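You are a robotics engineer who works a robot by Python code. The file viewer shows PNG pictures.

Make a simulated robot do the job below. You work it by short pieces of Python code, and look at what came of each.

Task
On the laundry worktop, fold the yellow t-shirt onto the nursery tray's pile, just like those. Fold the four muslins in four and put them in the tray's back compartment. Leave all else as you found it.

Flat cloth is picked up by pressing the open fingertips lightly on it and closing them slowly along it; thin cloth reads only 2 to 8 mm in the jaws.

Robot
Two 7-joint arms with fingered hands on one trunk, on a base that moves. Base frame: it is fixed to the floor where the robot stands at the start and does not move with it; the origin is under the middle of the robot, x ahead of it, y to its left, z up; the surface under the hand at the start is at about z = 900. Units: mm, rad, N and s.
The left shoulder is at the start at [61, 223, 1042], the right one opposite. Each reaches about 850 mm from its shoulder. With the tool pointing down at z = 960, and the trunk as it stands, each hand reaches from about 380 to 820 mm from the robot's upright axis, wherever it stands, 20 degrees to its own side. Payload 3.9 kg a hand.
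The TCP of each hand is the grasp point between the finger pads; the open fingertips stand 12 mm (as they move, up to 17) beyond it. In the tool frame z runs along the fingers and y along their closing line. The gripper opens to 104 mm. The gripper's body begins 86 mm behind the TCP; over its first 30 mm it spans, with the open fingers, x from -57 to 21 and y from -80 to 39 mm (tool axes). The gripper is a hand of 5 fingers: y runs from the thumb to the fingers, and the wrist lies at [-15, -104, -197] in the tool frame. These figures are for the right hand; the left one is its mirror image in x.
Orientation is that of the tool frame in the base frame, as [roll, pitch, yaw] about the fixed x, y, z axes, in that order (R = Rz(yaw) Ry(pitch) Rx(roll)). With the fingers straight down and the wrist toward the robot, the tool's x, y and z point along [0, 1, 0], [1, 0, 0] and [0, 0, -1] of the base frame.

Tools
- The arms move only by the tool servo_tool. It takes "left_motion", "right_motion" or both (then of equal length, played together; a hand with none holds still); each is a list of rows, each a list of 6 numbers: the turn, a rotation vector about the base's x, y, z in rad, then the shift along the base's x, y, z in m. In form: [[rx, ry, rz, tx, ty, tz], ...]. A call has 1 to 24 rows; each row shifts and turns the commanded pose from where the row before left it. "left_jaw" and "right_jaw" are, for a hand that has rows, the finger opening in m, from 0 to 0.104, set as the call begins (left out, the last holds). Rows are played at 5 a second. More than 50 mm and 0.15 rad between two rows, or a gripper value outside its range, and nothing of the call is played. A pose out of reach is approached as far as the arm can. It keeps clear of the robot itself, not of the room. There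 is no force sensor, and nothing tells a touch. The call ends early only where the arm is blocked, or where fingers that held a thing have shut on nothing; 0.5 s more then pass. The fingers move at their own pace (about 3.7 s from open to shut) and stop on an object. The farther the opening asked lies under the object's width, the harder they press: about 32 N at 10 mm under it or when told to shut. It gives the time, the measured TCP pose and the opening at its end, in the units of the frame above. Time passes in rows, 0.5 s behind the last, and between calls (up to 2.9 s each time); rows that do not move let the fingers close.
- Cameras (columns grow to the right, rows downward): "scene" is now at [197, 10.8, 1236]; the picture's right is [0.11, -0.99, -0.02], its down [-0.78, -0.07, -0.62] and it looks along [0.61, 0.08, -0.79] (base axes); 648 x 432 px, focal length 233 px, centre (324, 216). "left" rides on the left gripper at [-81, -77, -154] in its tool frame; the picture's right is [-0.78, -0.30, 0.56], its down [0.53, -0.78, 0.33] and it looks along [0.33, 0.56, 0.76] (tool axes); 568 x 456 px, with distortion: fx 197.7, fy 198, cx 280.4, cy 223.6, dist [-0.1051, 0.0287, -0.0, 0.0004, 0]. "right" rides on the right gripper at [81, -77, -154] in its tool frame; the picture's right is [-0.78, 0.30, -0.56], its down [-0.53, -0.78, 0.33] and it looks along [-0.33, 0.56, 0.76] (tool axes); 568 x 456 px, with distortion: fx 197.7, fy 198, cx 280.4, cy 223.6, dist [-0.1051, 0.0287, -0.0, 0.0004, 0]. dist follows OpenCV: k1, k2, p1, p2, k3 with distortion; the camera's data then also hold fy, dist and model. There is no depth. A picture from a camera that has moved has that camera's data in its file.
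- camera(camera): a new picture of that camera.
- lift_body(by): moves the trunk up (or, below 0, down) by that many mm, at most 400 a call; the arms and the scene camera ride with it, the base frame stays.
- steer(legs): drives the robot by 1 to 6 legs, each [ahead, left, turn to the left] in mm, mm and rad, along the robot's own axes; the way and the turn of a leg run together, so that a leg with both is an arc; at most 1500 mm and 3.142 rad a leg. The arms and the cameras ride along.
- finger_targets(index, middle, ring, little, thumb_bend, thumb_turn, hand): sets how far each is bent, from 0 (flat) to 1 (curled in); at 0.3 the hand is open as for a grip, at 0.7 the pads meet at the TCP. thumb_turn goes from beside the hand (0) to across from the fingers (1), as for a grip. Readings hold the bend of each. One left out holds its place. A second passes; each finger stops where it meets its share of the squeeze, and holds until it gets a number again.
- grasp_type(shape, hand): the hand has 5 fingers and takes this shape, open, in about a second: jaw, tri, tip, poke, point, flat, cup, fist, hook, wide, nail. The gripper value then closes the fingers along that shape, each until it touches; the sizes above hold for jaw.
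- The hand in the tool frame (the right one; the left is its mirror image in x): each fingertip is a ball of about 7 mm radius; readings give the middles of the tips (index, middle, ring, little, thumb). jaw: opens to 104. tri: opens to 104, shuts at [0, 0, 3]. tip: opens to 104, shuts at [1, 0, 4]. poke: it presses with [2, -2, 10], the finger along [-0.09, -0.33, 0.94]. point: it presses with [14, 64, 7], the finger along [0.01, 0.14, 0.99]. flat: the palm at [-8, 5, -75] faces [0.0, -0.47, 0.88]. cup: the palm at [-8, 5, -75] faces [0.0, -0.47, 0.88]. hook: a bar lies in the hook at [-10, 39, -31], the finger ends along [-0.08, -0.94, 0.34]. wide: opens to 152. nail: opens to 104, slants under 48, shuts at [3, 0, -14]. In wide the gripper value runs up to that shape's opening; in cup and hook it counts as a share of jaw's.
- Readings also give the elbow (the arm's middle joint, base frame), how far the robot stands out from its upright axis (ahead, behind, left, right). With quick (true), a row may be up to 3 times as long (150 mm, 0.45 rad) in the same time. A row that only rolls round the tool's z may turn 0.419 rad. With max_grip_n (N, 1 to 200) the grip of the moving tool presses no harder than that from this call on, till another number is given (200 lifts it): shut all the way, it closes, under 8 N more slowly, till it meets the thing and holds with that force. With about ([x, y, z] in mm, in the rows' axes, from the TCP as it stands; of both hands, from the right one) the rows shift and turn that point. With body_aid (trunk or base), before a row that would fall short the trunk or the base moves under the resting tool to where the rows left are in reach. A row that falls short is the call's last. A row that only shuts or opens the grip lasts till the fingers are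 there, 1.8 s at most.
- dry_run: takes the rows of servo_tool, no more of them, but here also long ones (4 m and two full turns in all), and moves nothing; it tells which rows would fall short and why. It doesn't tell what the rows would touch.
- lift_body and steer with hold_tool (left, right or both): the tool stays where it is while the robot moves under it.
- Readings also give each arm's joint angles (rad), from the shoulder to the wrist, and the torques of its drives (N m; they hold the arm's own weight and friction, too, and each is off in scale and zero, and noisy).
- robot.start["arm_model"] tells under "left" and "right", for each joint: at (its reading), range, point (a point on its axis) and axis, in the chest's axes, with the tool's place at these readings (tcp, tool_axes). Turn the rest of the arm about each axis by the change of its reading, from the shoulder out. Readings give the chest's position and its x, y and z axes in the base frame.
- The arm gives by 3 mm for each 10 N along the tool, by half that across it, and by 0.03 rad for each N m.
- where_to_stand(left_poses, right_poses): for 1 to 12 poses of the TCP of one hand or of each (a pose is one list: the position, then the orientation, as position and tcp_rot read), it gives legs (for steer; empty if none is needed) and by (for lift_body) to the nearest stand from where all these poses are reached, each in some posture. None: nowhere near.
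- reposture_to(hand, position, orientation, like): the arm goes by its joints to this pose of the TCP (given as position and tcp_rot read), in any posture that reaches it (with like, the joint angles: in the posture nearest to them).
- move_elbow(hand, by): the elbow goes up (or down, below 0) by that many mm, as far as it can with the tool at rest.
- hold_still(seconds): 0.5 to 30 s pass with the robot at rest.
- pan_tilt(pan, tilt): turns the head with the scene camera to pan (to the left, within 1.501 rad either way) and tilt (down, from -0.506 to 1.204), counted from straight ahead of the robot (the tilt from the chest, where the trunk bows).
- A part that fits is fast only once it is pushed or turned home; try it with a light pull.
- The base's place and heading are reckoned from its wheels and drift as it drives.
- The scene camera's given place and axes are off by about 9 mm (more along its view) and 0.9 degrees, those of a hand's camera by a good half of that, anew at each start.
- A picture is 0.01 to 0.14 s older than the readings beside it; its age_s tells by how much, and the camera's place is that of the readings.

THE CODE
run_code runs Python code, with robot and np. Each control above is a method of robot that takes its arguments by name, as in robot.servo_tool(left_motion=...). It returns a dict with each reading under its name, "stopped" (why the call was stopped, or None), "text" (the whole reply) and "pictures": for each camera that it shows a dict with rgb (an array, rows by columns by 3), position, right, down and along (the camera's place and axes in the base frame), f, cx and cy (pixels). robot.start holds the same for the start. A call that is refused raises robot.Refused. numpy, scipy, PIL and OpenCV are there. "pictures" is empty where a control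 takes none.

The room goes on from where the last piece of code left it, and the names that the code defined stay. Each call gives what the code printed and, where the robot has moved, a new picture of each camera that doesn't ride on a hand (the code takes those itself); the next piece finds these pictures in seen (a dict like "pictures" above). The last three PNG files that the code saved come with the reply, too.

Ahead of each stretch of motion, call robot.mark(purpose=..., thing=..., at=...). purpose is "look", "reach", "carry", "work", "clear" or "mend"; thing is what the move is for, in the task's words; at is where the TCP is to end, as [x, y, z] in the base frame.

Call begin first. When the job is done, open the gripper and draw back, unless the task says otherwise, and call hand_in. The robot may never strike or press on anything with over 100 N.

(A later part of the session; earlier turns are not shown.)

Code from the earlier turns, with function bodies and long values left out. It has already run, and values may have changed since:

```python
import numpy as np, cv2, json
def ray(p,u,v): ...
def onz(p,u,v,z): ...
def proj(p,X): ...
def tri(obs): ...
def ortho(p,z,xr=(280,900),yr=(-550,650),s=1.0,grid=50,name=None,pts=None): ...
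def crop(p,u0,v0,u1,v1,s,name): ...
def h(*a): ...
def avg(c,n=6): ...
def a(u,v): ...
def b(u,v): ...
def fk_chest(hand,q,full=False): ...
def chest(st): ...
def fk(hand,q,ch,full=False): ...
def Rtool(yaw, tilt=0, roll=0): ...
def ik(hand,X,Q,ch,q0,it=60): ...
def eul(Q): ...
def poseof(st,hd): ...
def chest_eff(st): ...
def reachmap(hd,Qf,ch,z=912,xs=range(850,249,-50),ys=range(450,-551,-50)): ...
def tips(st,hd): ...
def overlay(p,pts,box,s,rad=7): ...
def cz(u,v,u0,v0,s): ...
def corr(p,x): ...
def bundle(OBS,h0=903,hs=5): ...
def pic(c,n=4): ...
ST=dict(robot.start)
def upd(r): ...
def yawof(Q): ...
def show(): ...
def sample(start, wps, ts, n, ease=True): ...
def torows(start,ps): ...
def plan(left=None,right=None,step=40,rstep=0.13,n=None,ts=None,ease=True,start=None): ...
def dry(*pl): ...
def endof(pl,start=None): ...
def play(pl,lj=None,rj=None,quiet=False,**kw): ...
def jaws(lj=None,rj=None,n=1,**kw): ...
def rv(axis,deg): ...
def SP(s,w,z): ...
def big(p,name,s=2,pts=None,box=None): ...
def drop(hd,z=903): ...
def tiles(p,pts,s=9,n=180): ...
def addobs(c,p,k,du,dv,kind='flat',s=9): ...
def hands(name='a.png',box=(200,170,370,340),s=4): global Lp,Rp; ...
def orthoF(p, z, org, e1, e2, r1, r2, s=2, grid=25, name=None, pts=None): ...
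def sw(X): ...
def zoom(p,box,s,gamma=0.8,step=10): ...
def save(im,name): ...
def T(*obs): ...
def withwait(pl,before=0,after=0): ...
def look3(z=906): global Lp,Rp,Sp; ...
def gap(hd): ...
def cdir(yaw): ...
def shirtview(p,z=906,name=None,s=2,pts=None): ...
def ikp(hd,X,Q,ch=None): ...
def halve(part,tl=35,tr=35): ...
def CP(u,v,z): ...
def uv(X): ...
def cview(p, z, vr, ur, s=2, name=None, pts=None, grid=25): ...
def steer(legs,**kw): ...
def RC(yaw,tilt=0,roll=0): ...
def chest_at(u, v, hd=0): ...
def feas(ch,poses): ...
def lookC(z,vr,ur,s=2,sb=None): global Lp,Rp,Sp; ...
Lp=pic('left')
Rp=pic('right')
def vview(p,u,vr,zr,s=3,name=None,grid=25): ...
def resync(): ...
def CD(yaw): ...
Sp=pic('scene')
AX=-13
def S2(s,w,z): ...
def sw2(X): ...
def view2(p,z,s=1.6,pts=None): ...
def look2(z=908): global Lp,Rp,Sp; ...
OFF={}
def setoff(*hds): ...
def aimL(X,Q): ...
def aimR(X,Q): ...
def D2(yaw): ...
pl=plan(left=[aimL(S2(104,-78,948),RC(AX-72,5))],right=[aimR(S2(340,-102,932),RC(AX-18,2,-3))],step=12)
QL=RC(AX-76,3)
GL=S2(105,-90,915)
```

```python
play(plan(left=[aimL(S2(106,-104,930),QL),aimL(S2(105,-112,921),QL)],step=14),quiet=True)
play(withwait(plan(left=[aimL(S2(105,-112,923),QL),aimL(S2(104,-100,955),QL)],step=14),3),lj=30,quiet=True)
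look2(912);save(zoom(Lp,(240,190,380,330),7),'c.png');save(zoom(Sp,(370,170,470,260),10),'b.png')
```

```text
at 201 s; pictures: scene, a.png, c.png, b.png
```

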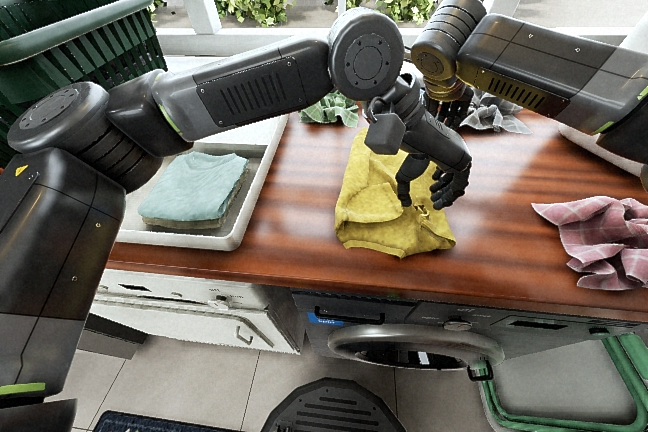

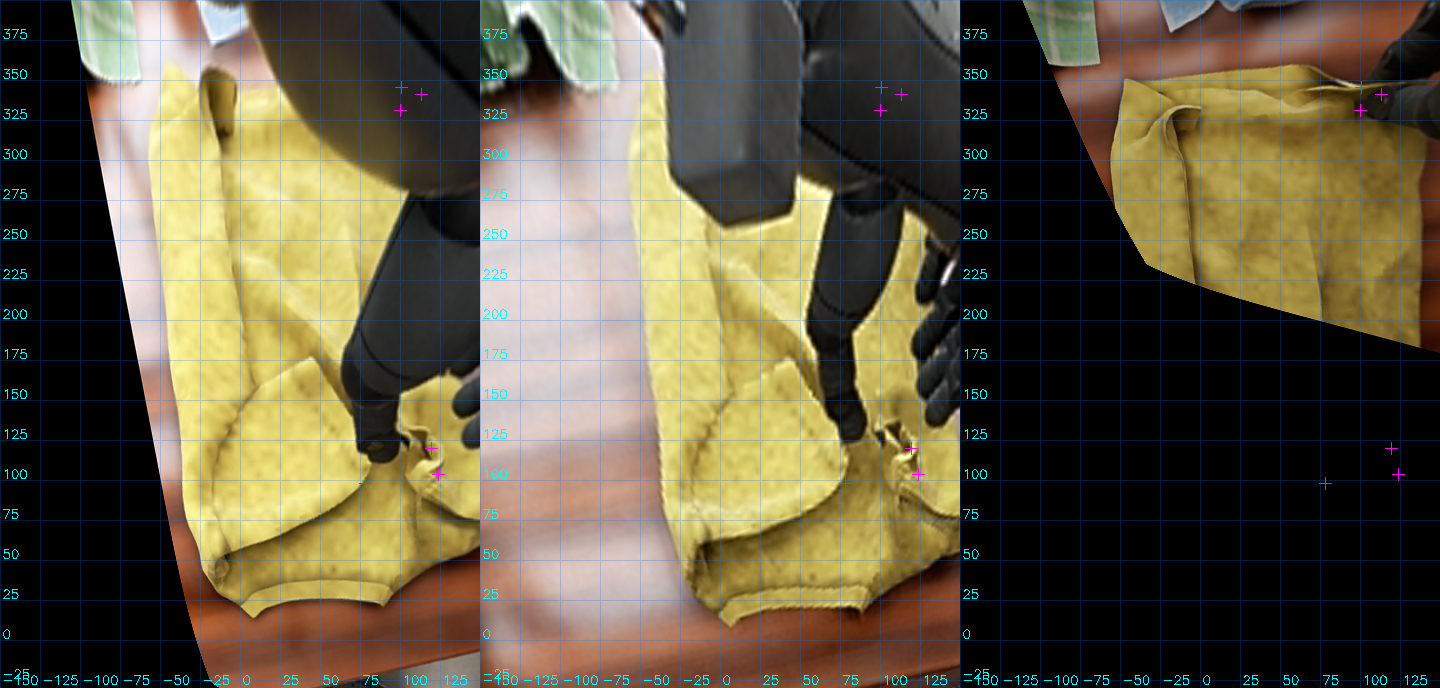

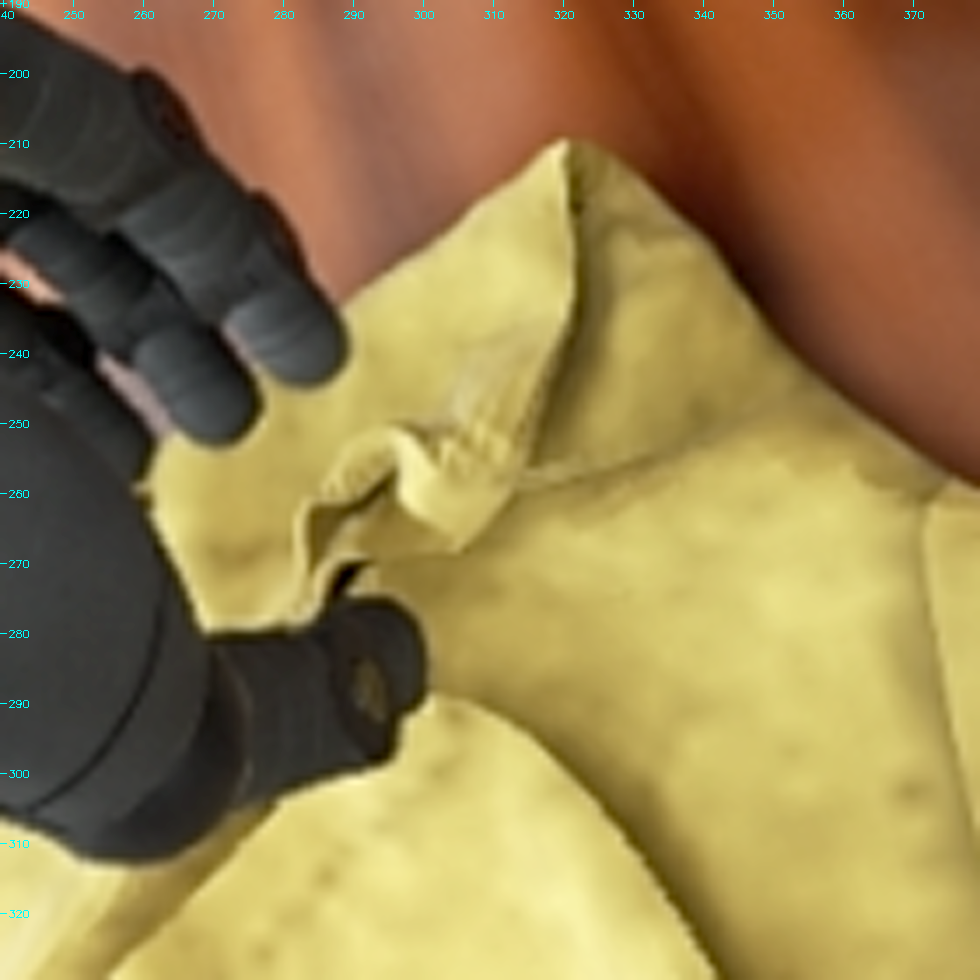

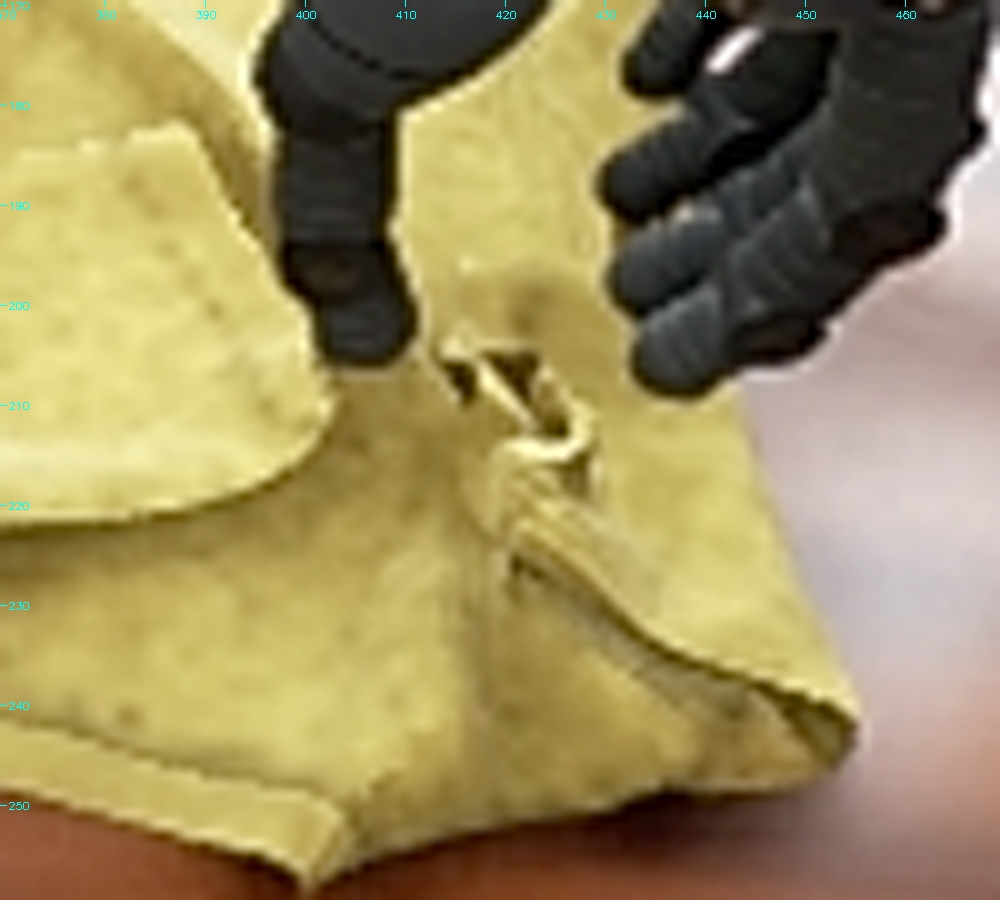

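```python
for o in ([(Lp,297,251),(Sp,428,212)],[(Lp,305,268),(Sp,420,214)],[(Lp,283,262),(Sp,422.5,204.5)],[(Lp,290,270),(Sp,415,204)],[(Lp,321,209.5),(Sp,455,242)]):
    X,e=T(*o);print(sw2(X),e)
```

```text
[  97. -114.  939.] [0.6, 0.6]
[  97. -102.  928.] [3.8, 3.8]
[ 116. -107.  935.] [1.0, 1.0]
[101. -93. 947.] [0.7, 0.7]
[  71. -165.  915.] [0.8, 0.8]
at 201 s; pictures: none, as the robot has not moved
```

```python
QL=RC(AX-80,0);GL=S2(103,-110,927)
play(plan(left=[aimL(GL+[0,0,12],QL),aimL(GL,QL)],step=12),quiet=True);hands('b.png')
jaws(lj=0,n=6,max_grip_n=14,quiet=True);print(gap('left'))
robot.mark(purpose='work',thing='yellow t-shirt, fold the right side in',at=[float(v) for v in S2(112,-10,932)])
pl=plan(left=[aimL(S2(106,-95,958),RC(AX-82,4)),aimL(S2(110,-60,968),RC(AX-84,10))],right=[aimR(S2(339,-92,940),RC(AX-12,2,-6)),aimR(S2(338,-78,941),RC(AX-4,2,-10))],step=16)
if dry(pl): play(pl,quiet=True)
print(gap('left'));hands('c.png');look2(910)
```

```text
[11.7  9.2]
DRY 6 rows: every row is in reach
[11.7  9.2]
at 216 s; pictures: scene, c.png, a.png, b.png
```

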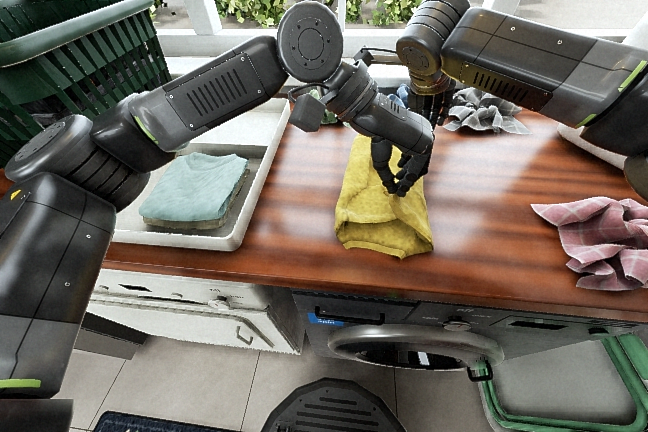

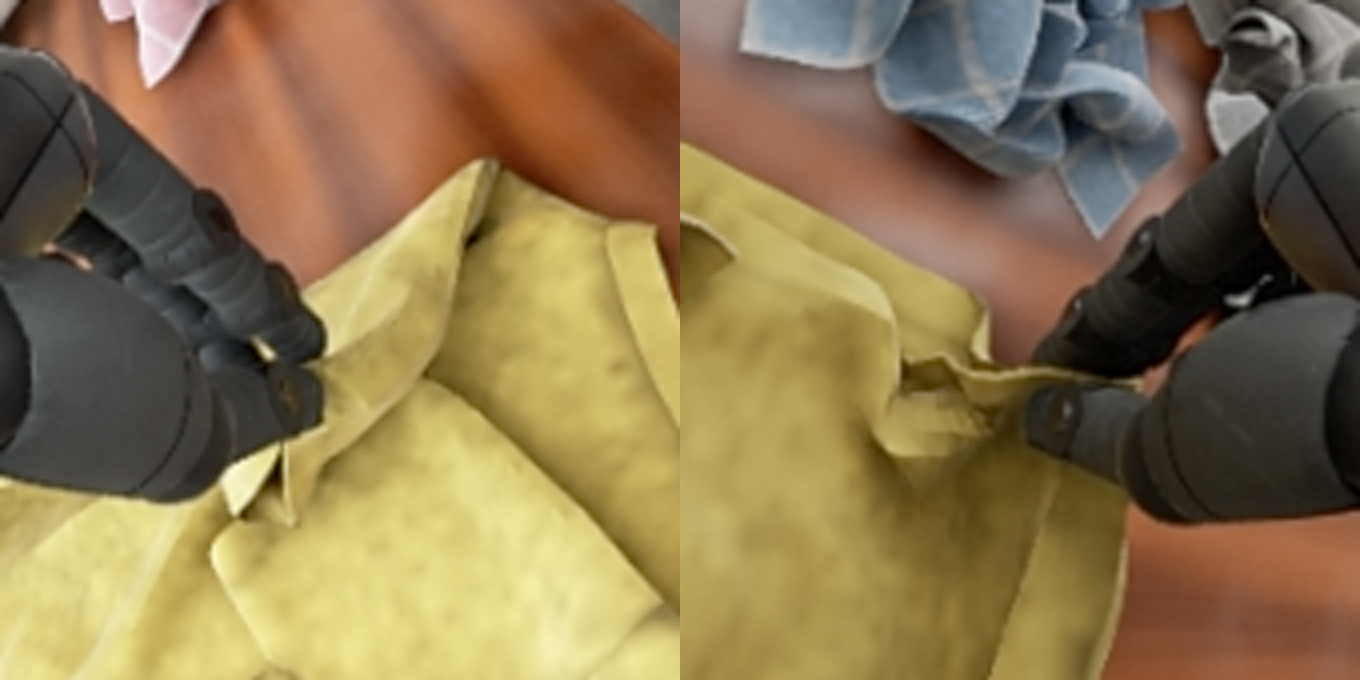

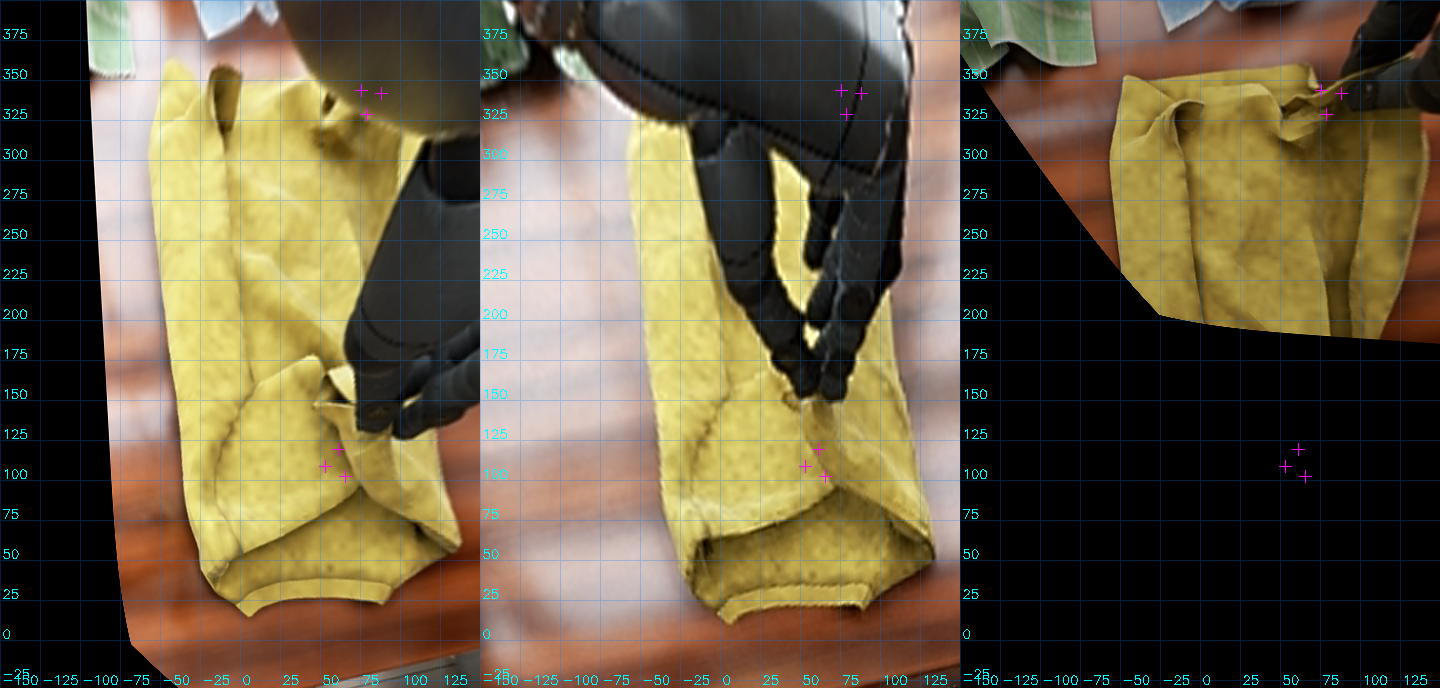

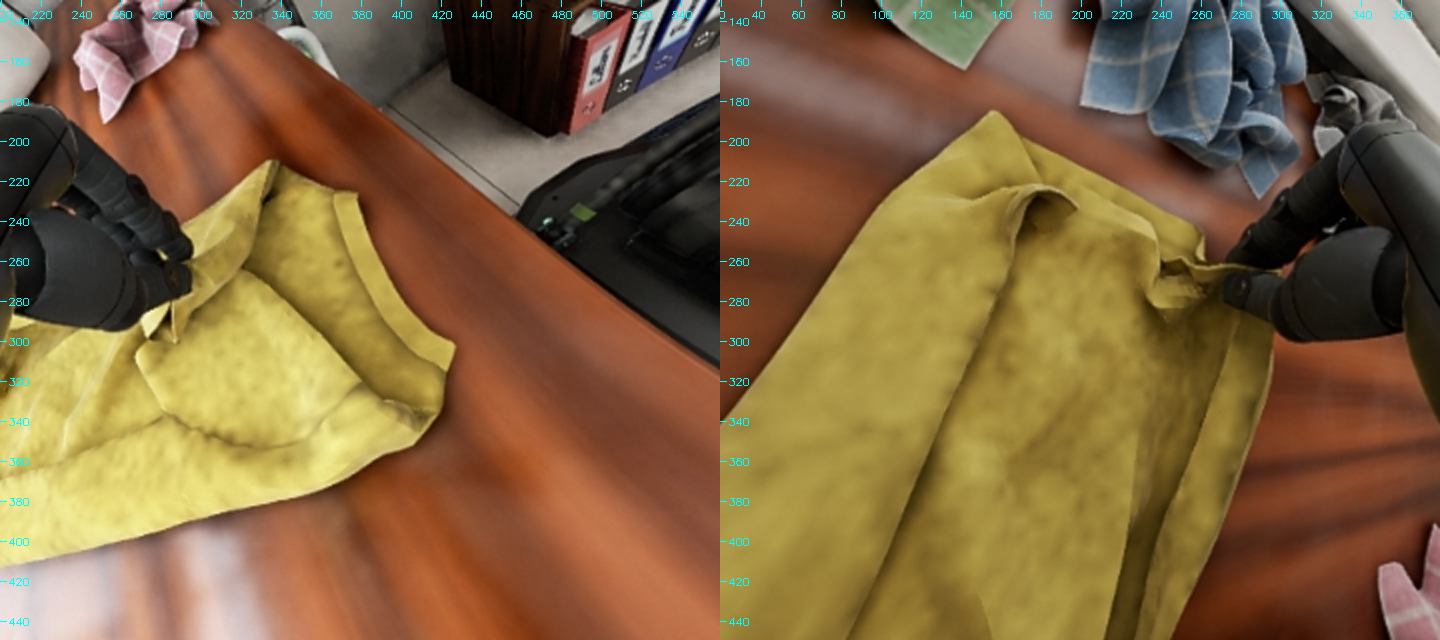

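```python
import inspect
show()
print(OFF)
look2(906)
```

```text
left pos [480.9 -16.2 968.3] err [ 2.4 -4.7 -4.2] rot err [-0.1  0.3  0.2] yaw -80 w 0.0 tipz [958.4 958.4 960.8 973.7 955.8] q [ 1.78  0.41 -1.26  1.64  1.96 -1.14 -0.48]
right pos [710.3 -18.4 941.9] err [ 2.5 -3.7 -3.2] rot err [-0.2  0.2 -0.2] yaw -0 w 0.0 tipz [930.4 931.9 940.  954.2 930.5] q [ 1.96  0.32 -1.59  1.24  1.04 -1.57  1.13]
clock 212.5 stopped None
{'left': array([-3.28773082,  3.47854949,  4.5       ]), 'right': array([-2.69875654,  4.33218244,  4.1       ])}
at 222 s; pictures: a.png, b.png
```

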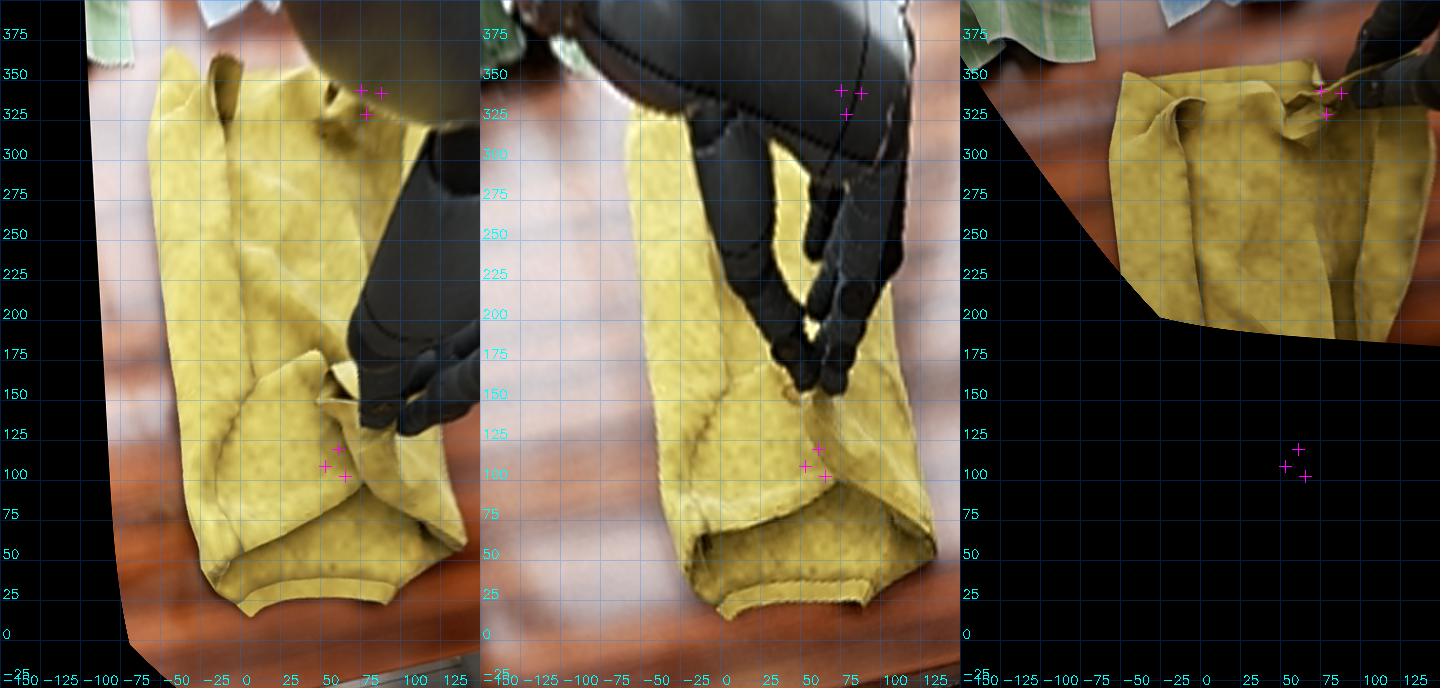

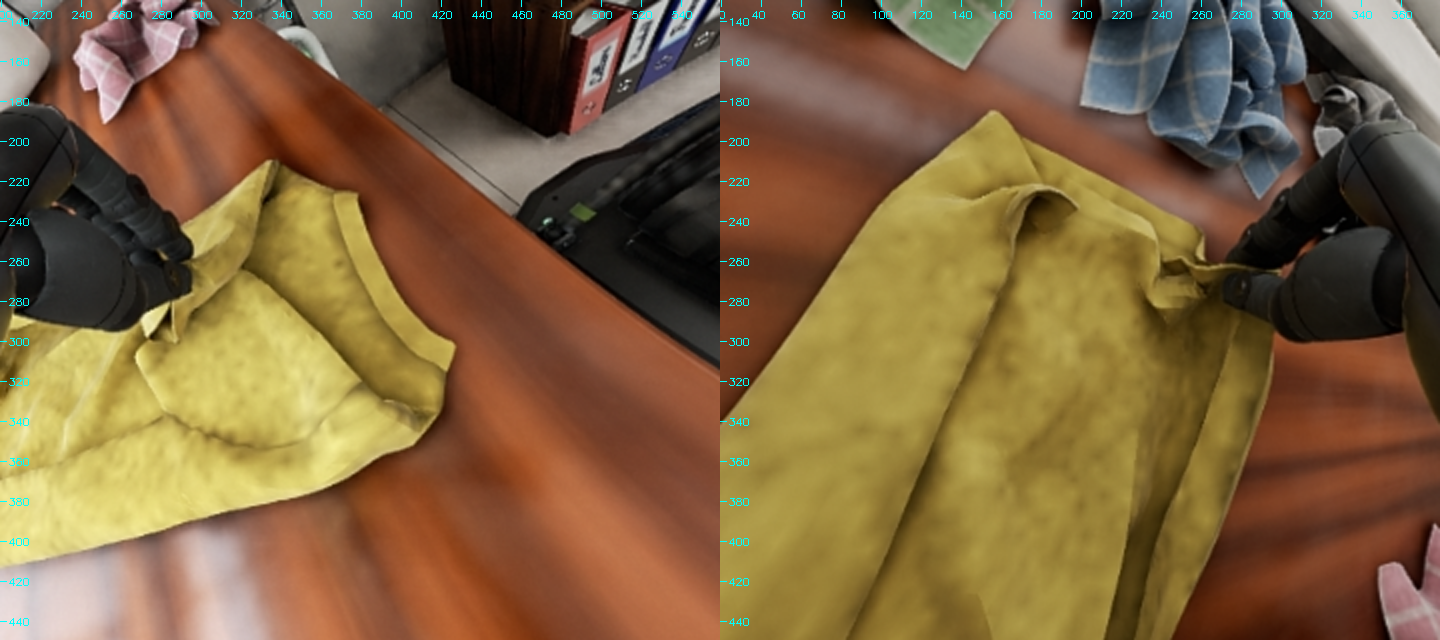

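```python
robot.mark(purpose="work", thing="yellow t-shirt", at=list(S2(338,-48,932)))
for hd in ['left','right']:
    print(hd, sw2(poseof(ST,hd)[0]) if 'poseof' in globals() else None)
pl=plan(left=[aimL(S2(112,-28,946),RC(AX-84,5))], right=[aimR(S2(340,-48,932),RC(AX-4,2,-10))], step=14)
if dry(pl):
    play(pl)
    look2(906)
```

```text
left [109. -61. 968.]
right [338. -77. 942.]
DRY 4 rows: every row is in reach
left pos [480.9  16.6 946. ] err [ 2.4 -4.  -4.5] rot err [0.  0.4 0.2] yaw -80 w 0.0 tipz [935.7 936.  938.4 951.3 934.2] q [ 1.79  0.45 -1.31  1.64  1.96 -1.2  -0.52]
right pos [710.5  11.7 933. ] err [ 2.6 -3.7 -3.1] rot err [-0.2  0.2 -0.2] yaw -0 w 0.0 tipz [921.5 923.  931.1 945.3 921.6] q [ 1.94  0.23 -1.59  1.15  1.02 -1.55  1.13]
clock 223.8 stopped None
at 224 s; pictures: scene, a.png, b.png
```

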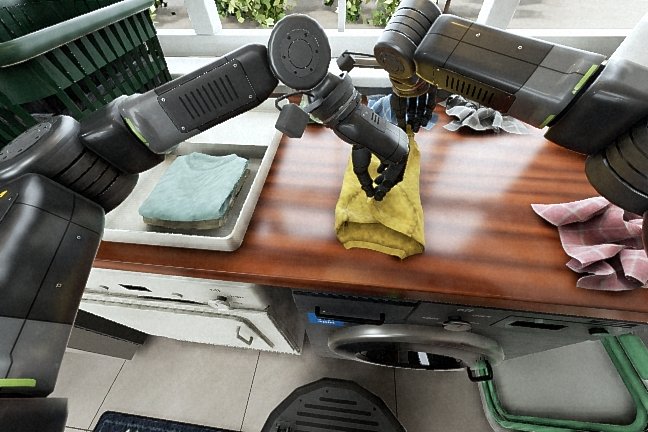

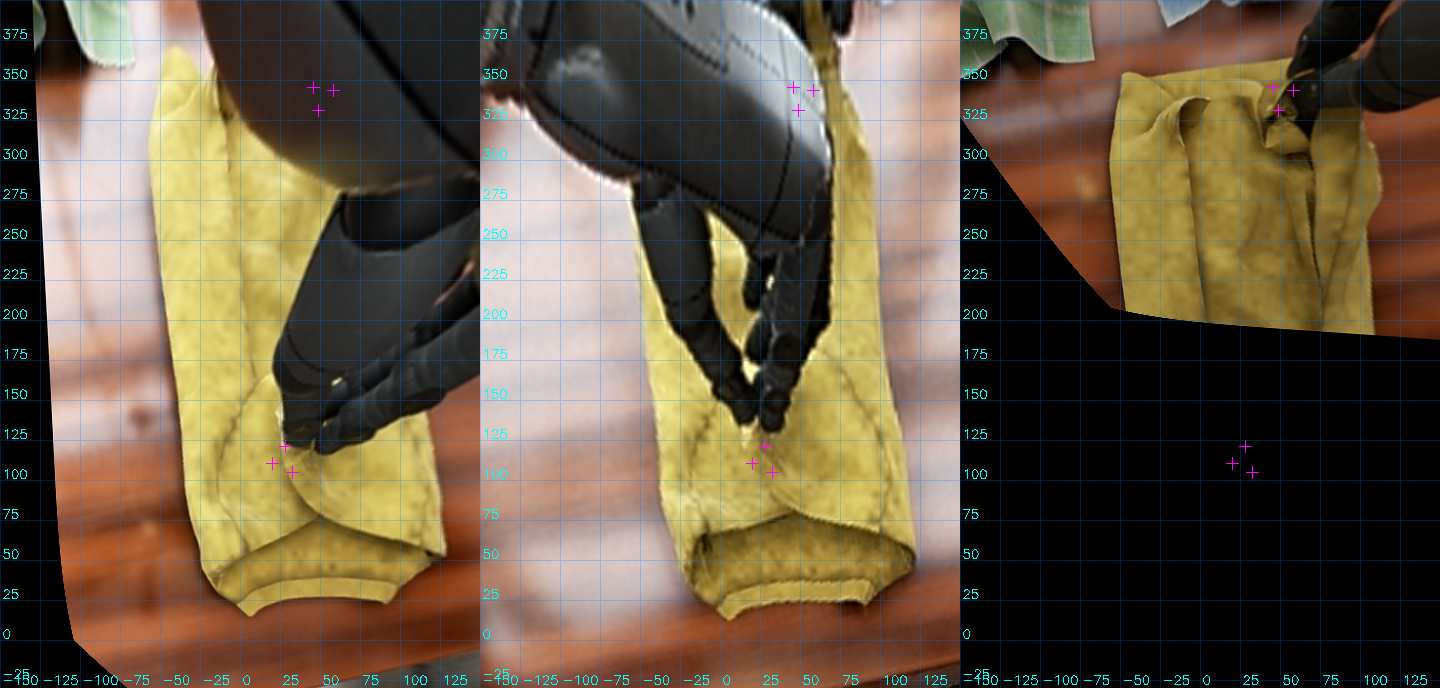

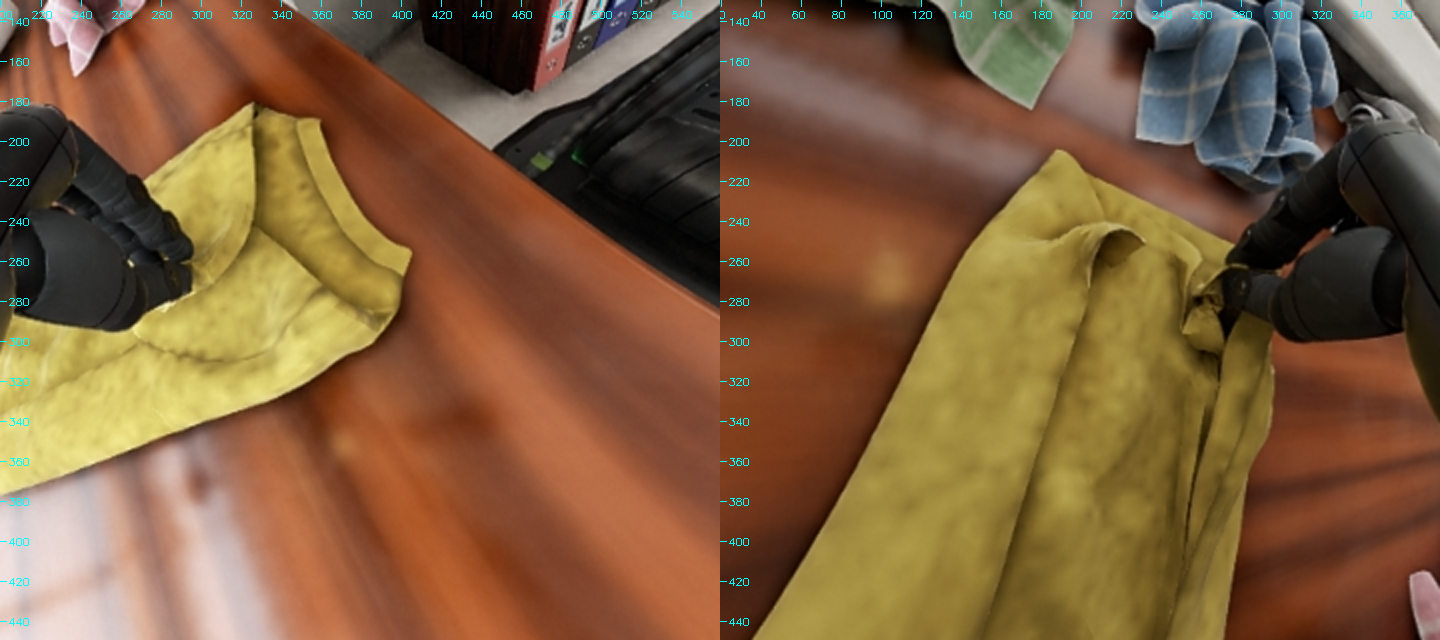

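```python
p1=plan(left=[aimL(S2(112,-20,931),RC(AX-84,3))], right=[aimR(S2(341,-44,928),RC(AX-4,2,-10))], step=10)
e1=endof(p1)
p2=plan(left=[aimL(S2(112,-10,936),RC(AX-84,3))], right=[aimR(S2(341,-38,932),RC(AX-4,2,-10))], n=4, start=e1)
e2=endof(p2,e1)
p3=plan(left=[aimL(S2(116,-2,965),RC(AX-80,3)),aimL(S2(200,40,995),RC(AX-60,3)),aimL(S2(310,55,990),RC(AX-40,3))],
        right=[aimR(S2(341,-40,960),RC(AX-2,2,-8)),aimR(S2(335,-70,985),RC(AX+20,2,0)),aimR(S2(325,-100,990),RC(AX+44,3,0))], step=35, start=e2)
print(dry(p1,p2), dry(p1,p2,p3))
```

```text
DRY 7 rows: every row is in reach
DRY 16 rows: every row is in reach
True True
at 224 s; pictures: scene
```

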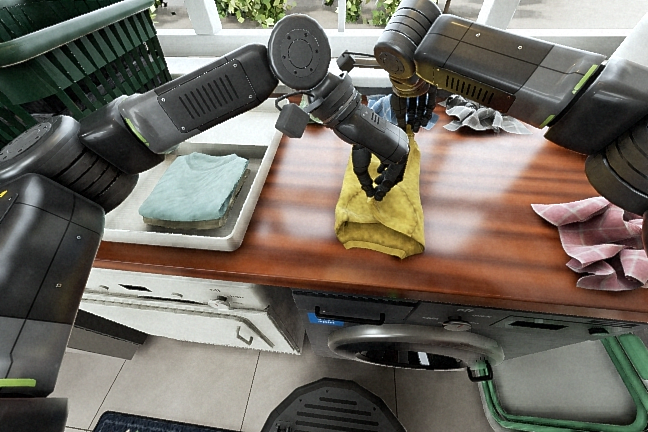

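```python
play(p1,quiet=True)
robot.mark(purpose="clear", thing="yellow t-shirt", at=list(S2(325,-100,990)))
play(withwait(p2,before=2),lj=28,rj=28,quiet=True)
play(p3,lj=34,rj=34)
look2(906)
```

```text
left pos [674.1 110.9 989.8] err [ 3.  -4.6 -4.7] rot err [-0.1  0.3  0.1] yaw -36 w 35.2 tipz [979.8 979.7 983.7 994.8 978.8] q [ 1.96  0.22 -1.42  0.9   1.76 -1.15 -0.24]
right pos [698.9 -41.7 990.4] err [ 2.8 -4.2 -3.7] rot err [-0.4 -0.1  0.1] yaw 48 w 33.6 tipz [980.  980.8 985.4 996.9 979.3] q [ 1.9   0.62 -1.33  1.34  1.46 -1.22  0.2 ]
clock 230.2 stopped None
at 230 s; pictures: scene, a.png, b.png
```

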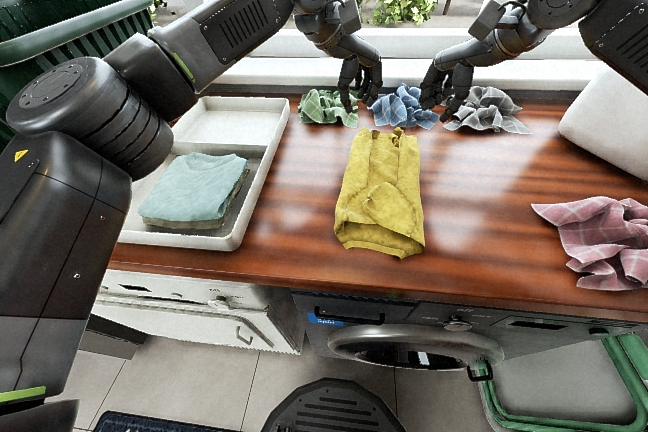

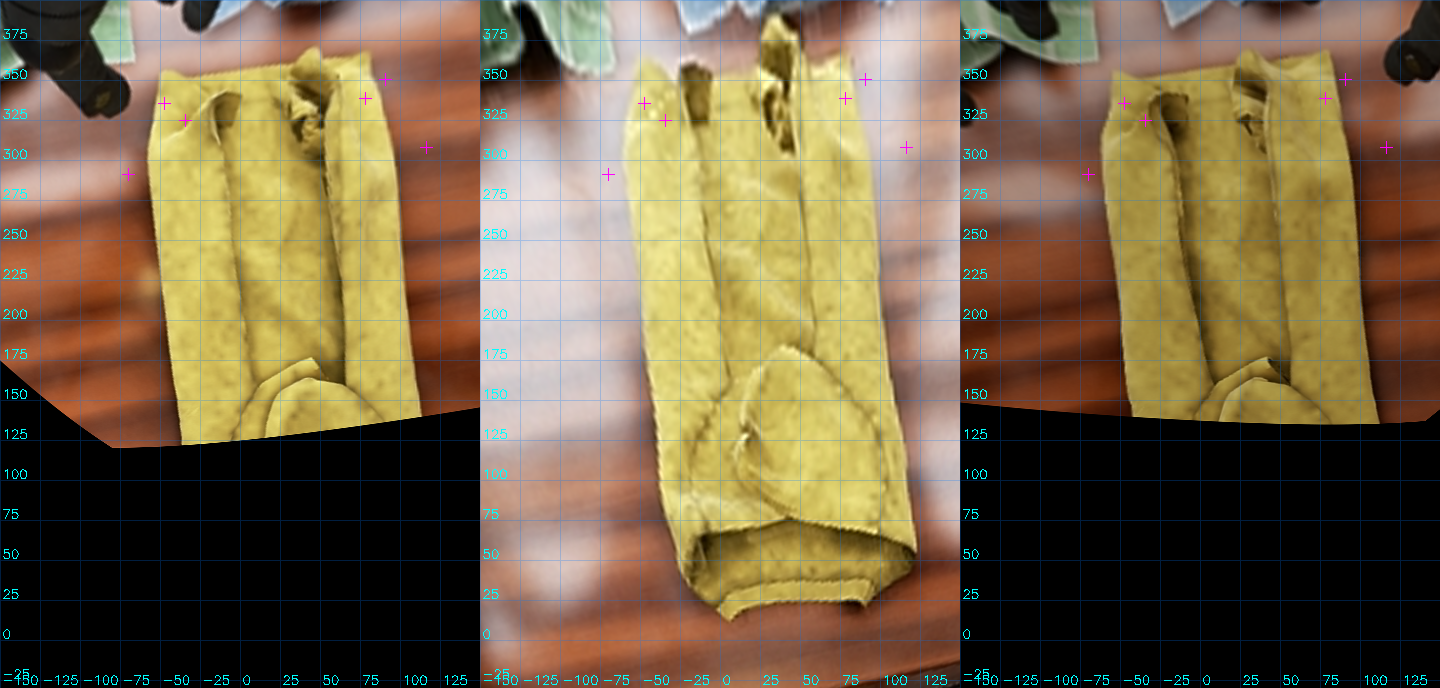

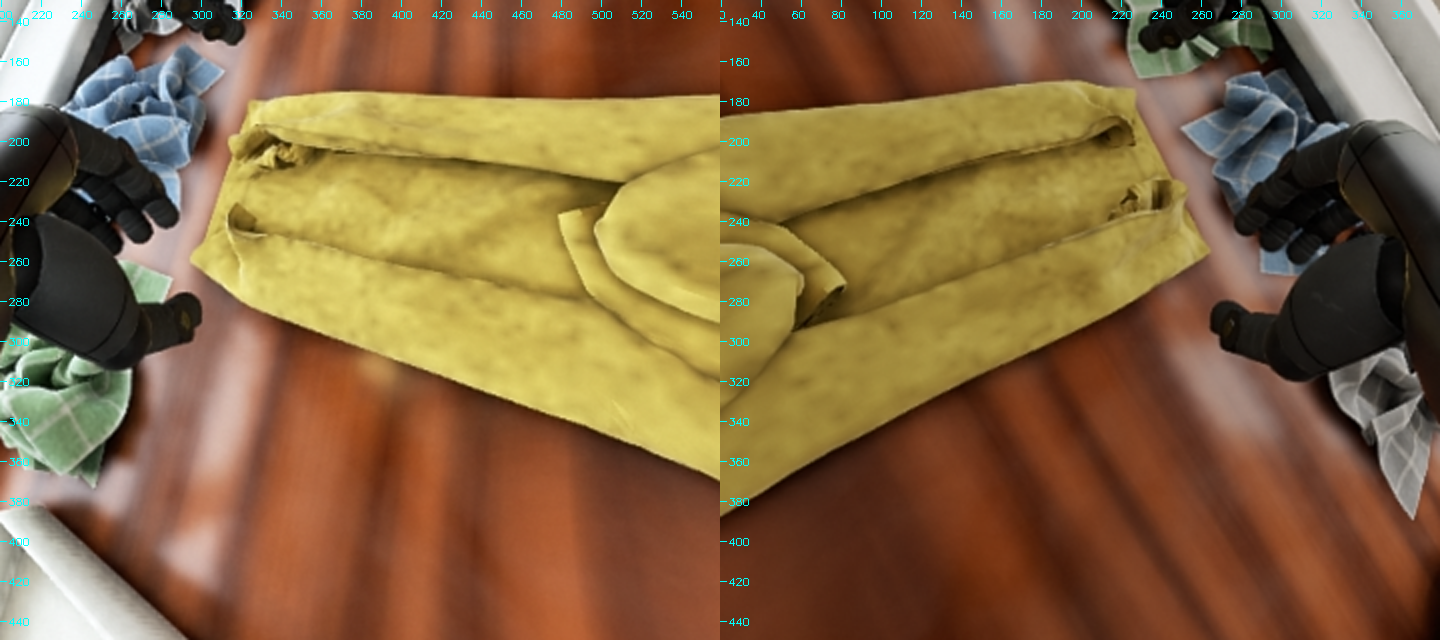

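```python
AX3=AX+7
O3=S2(18,-50,0)
def S3(s,w,z):
    X=O3+s*CD(AX3)+w*CD(AX3+90); X=X.copy(); X[2]=z; return X
def sw3(X):
    d=np.array(X,float)-O3; return np.array([d@CD(AX3),d@CD(AX3+90),X[2]]).round(1)
print(CD(0),O3)
from PIL import Image
def o3(p,z,sr,wr,s=4,pts=None):
    return orthoF(p,z,O3,CD(AX3-90),CD(AX3),(-wr[1],-wr[0]),sr,s=s,pts=pts)
a=o3(Lp,905,(270,410),(-110,110),3); b=o3(Rp,905,(270,410),(-110,110),3)
print(type(a), getattr(a,'shape',None))
try:
    save(np.hstack([a,b]),'a.png')
except Exception as e: print(e)
save(np.hstack([zoom(Lp,(270,160,370,290),7),zoom(Rp,(190,160,290,290),7)]),'b.png')
```

```text
[0.95881973 0.28401534 0.        ] [389.34228028 -10.62602271   0.        ]
<class 'numpy.ndarray'> (420, 660, 3)
at 230 s; pictures: a.png, b.png
```

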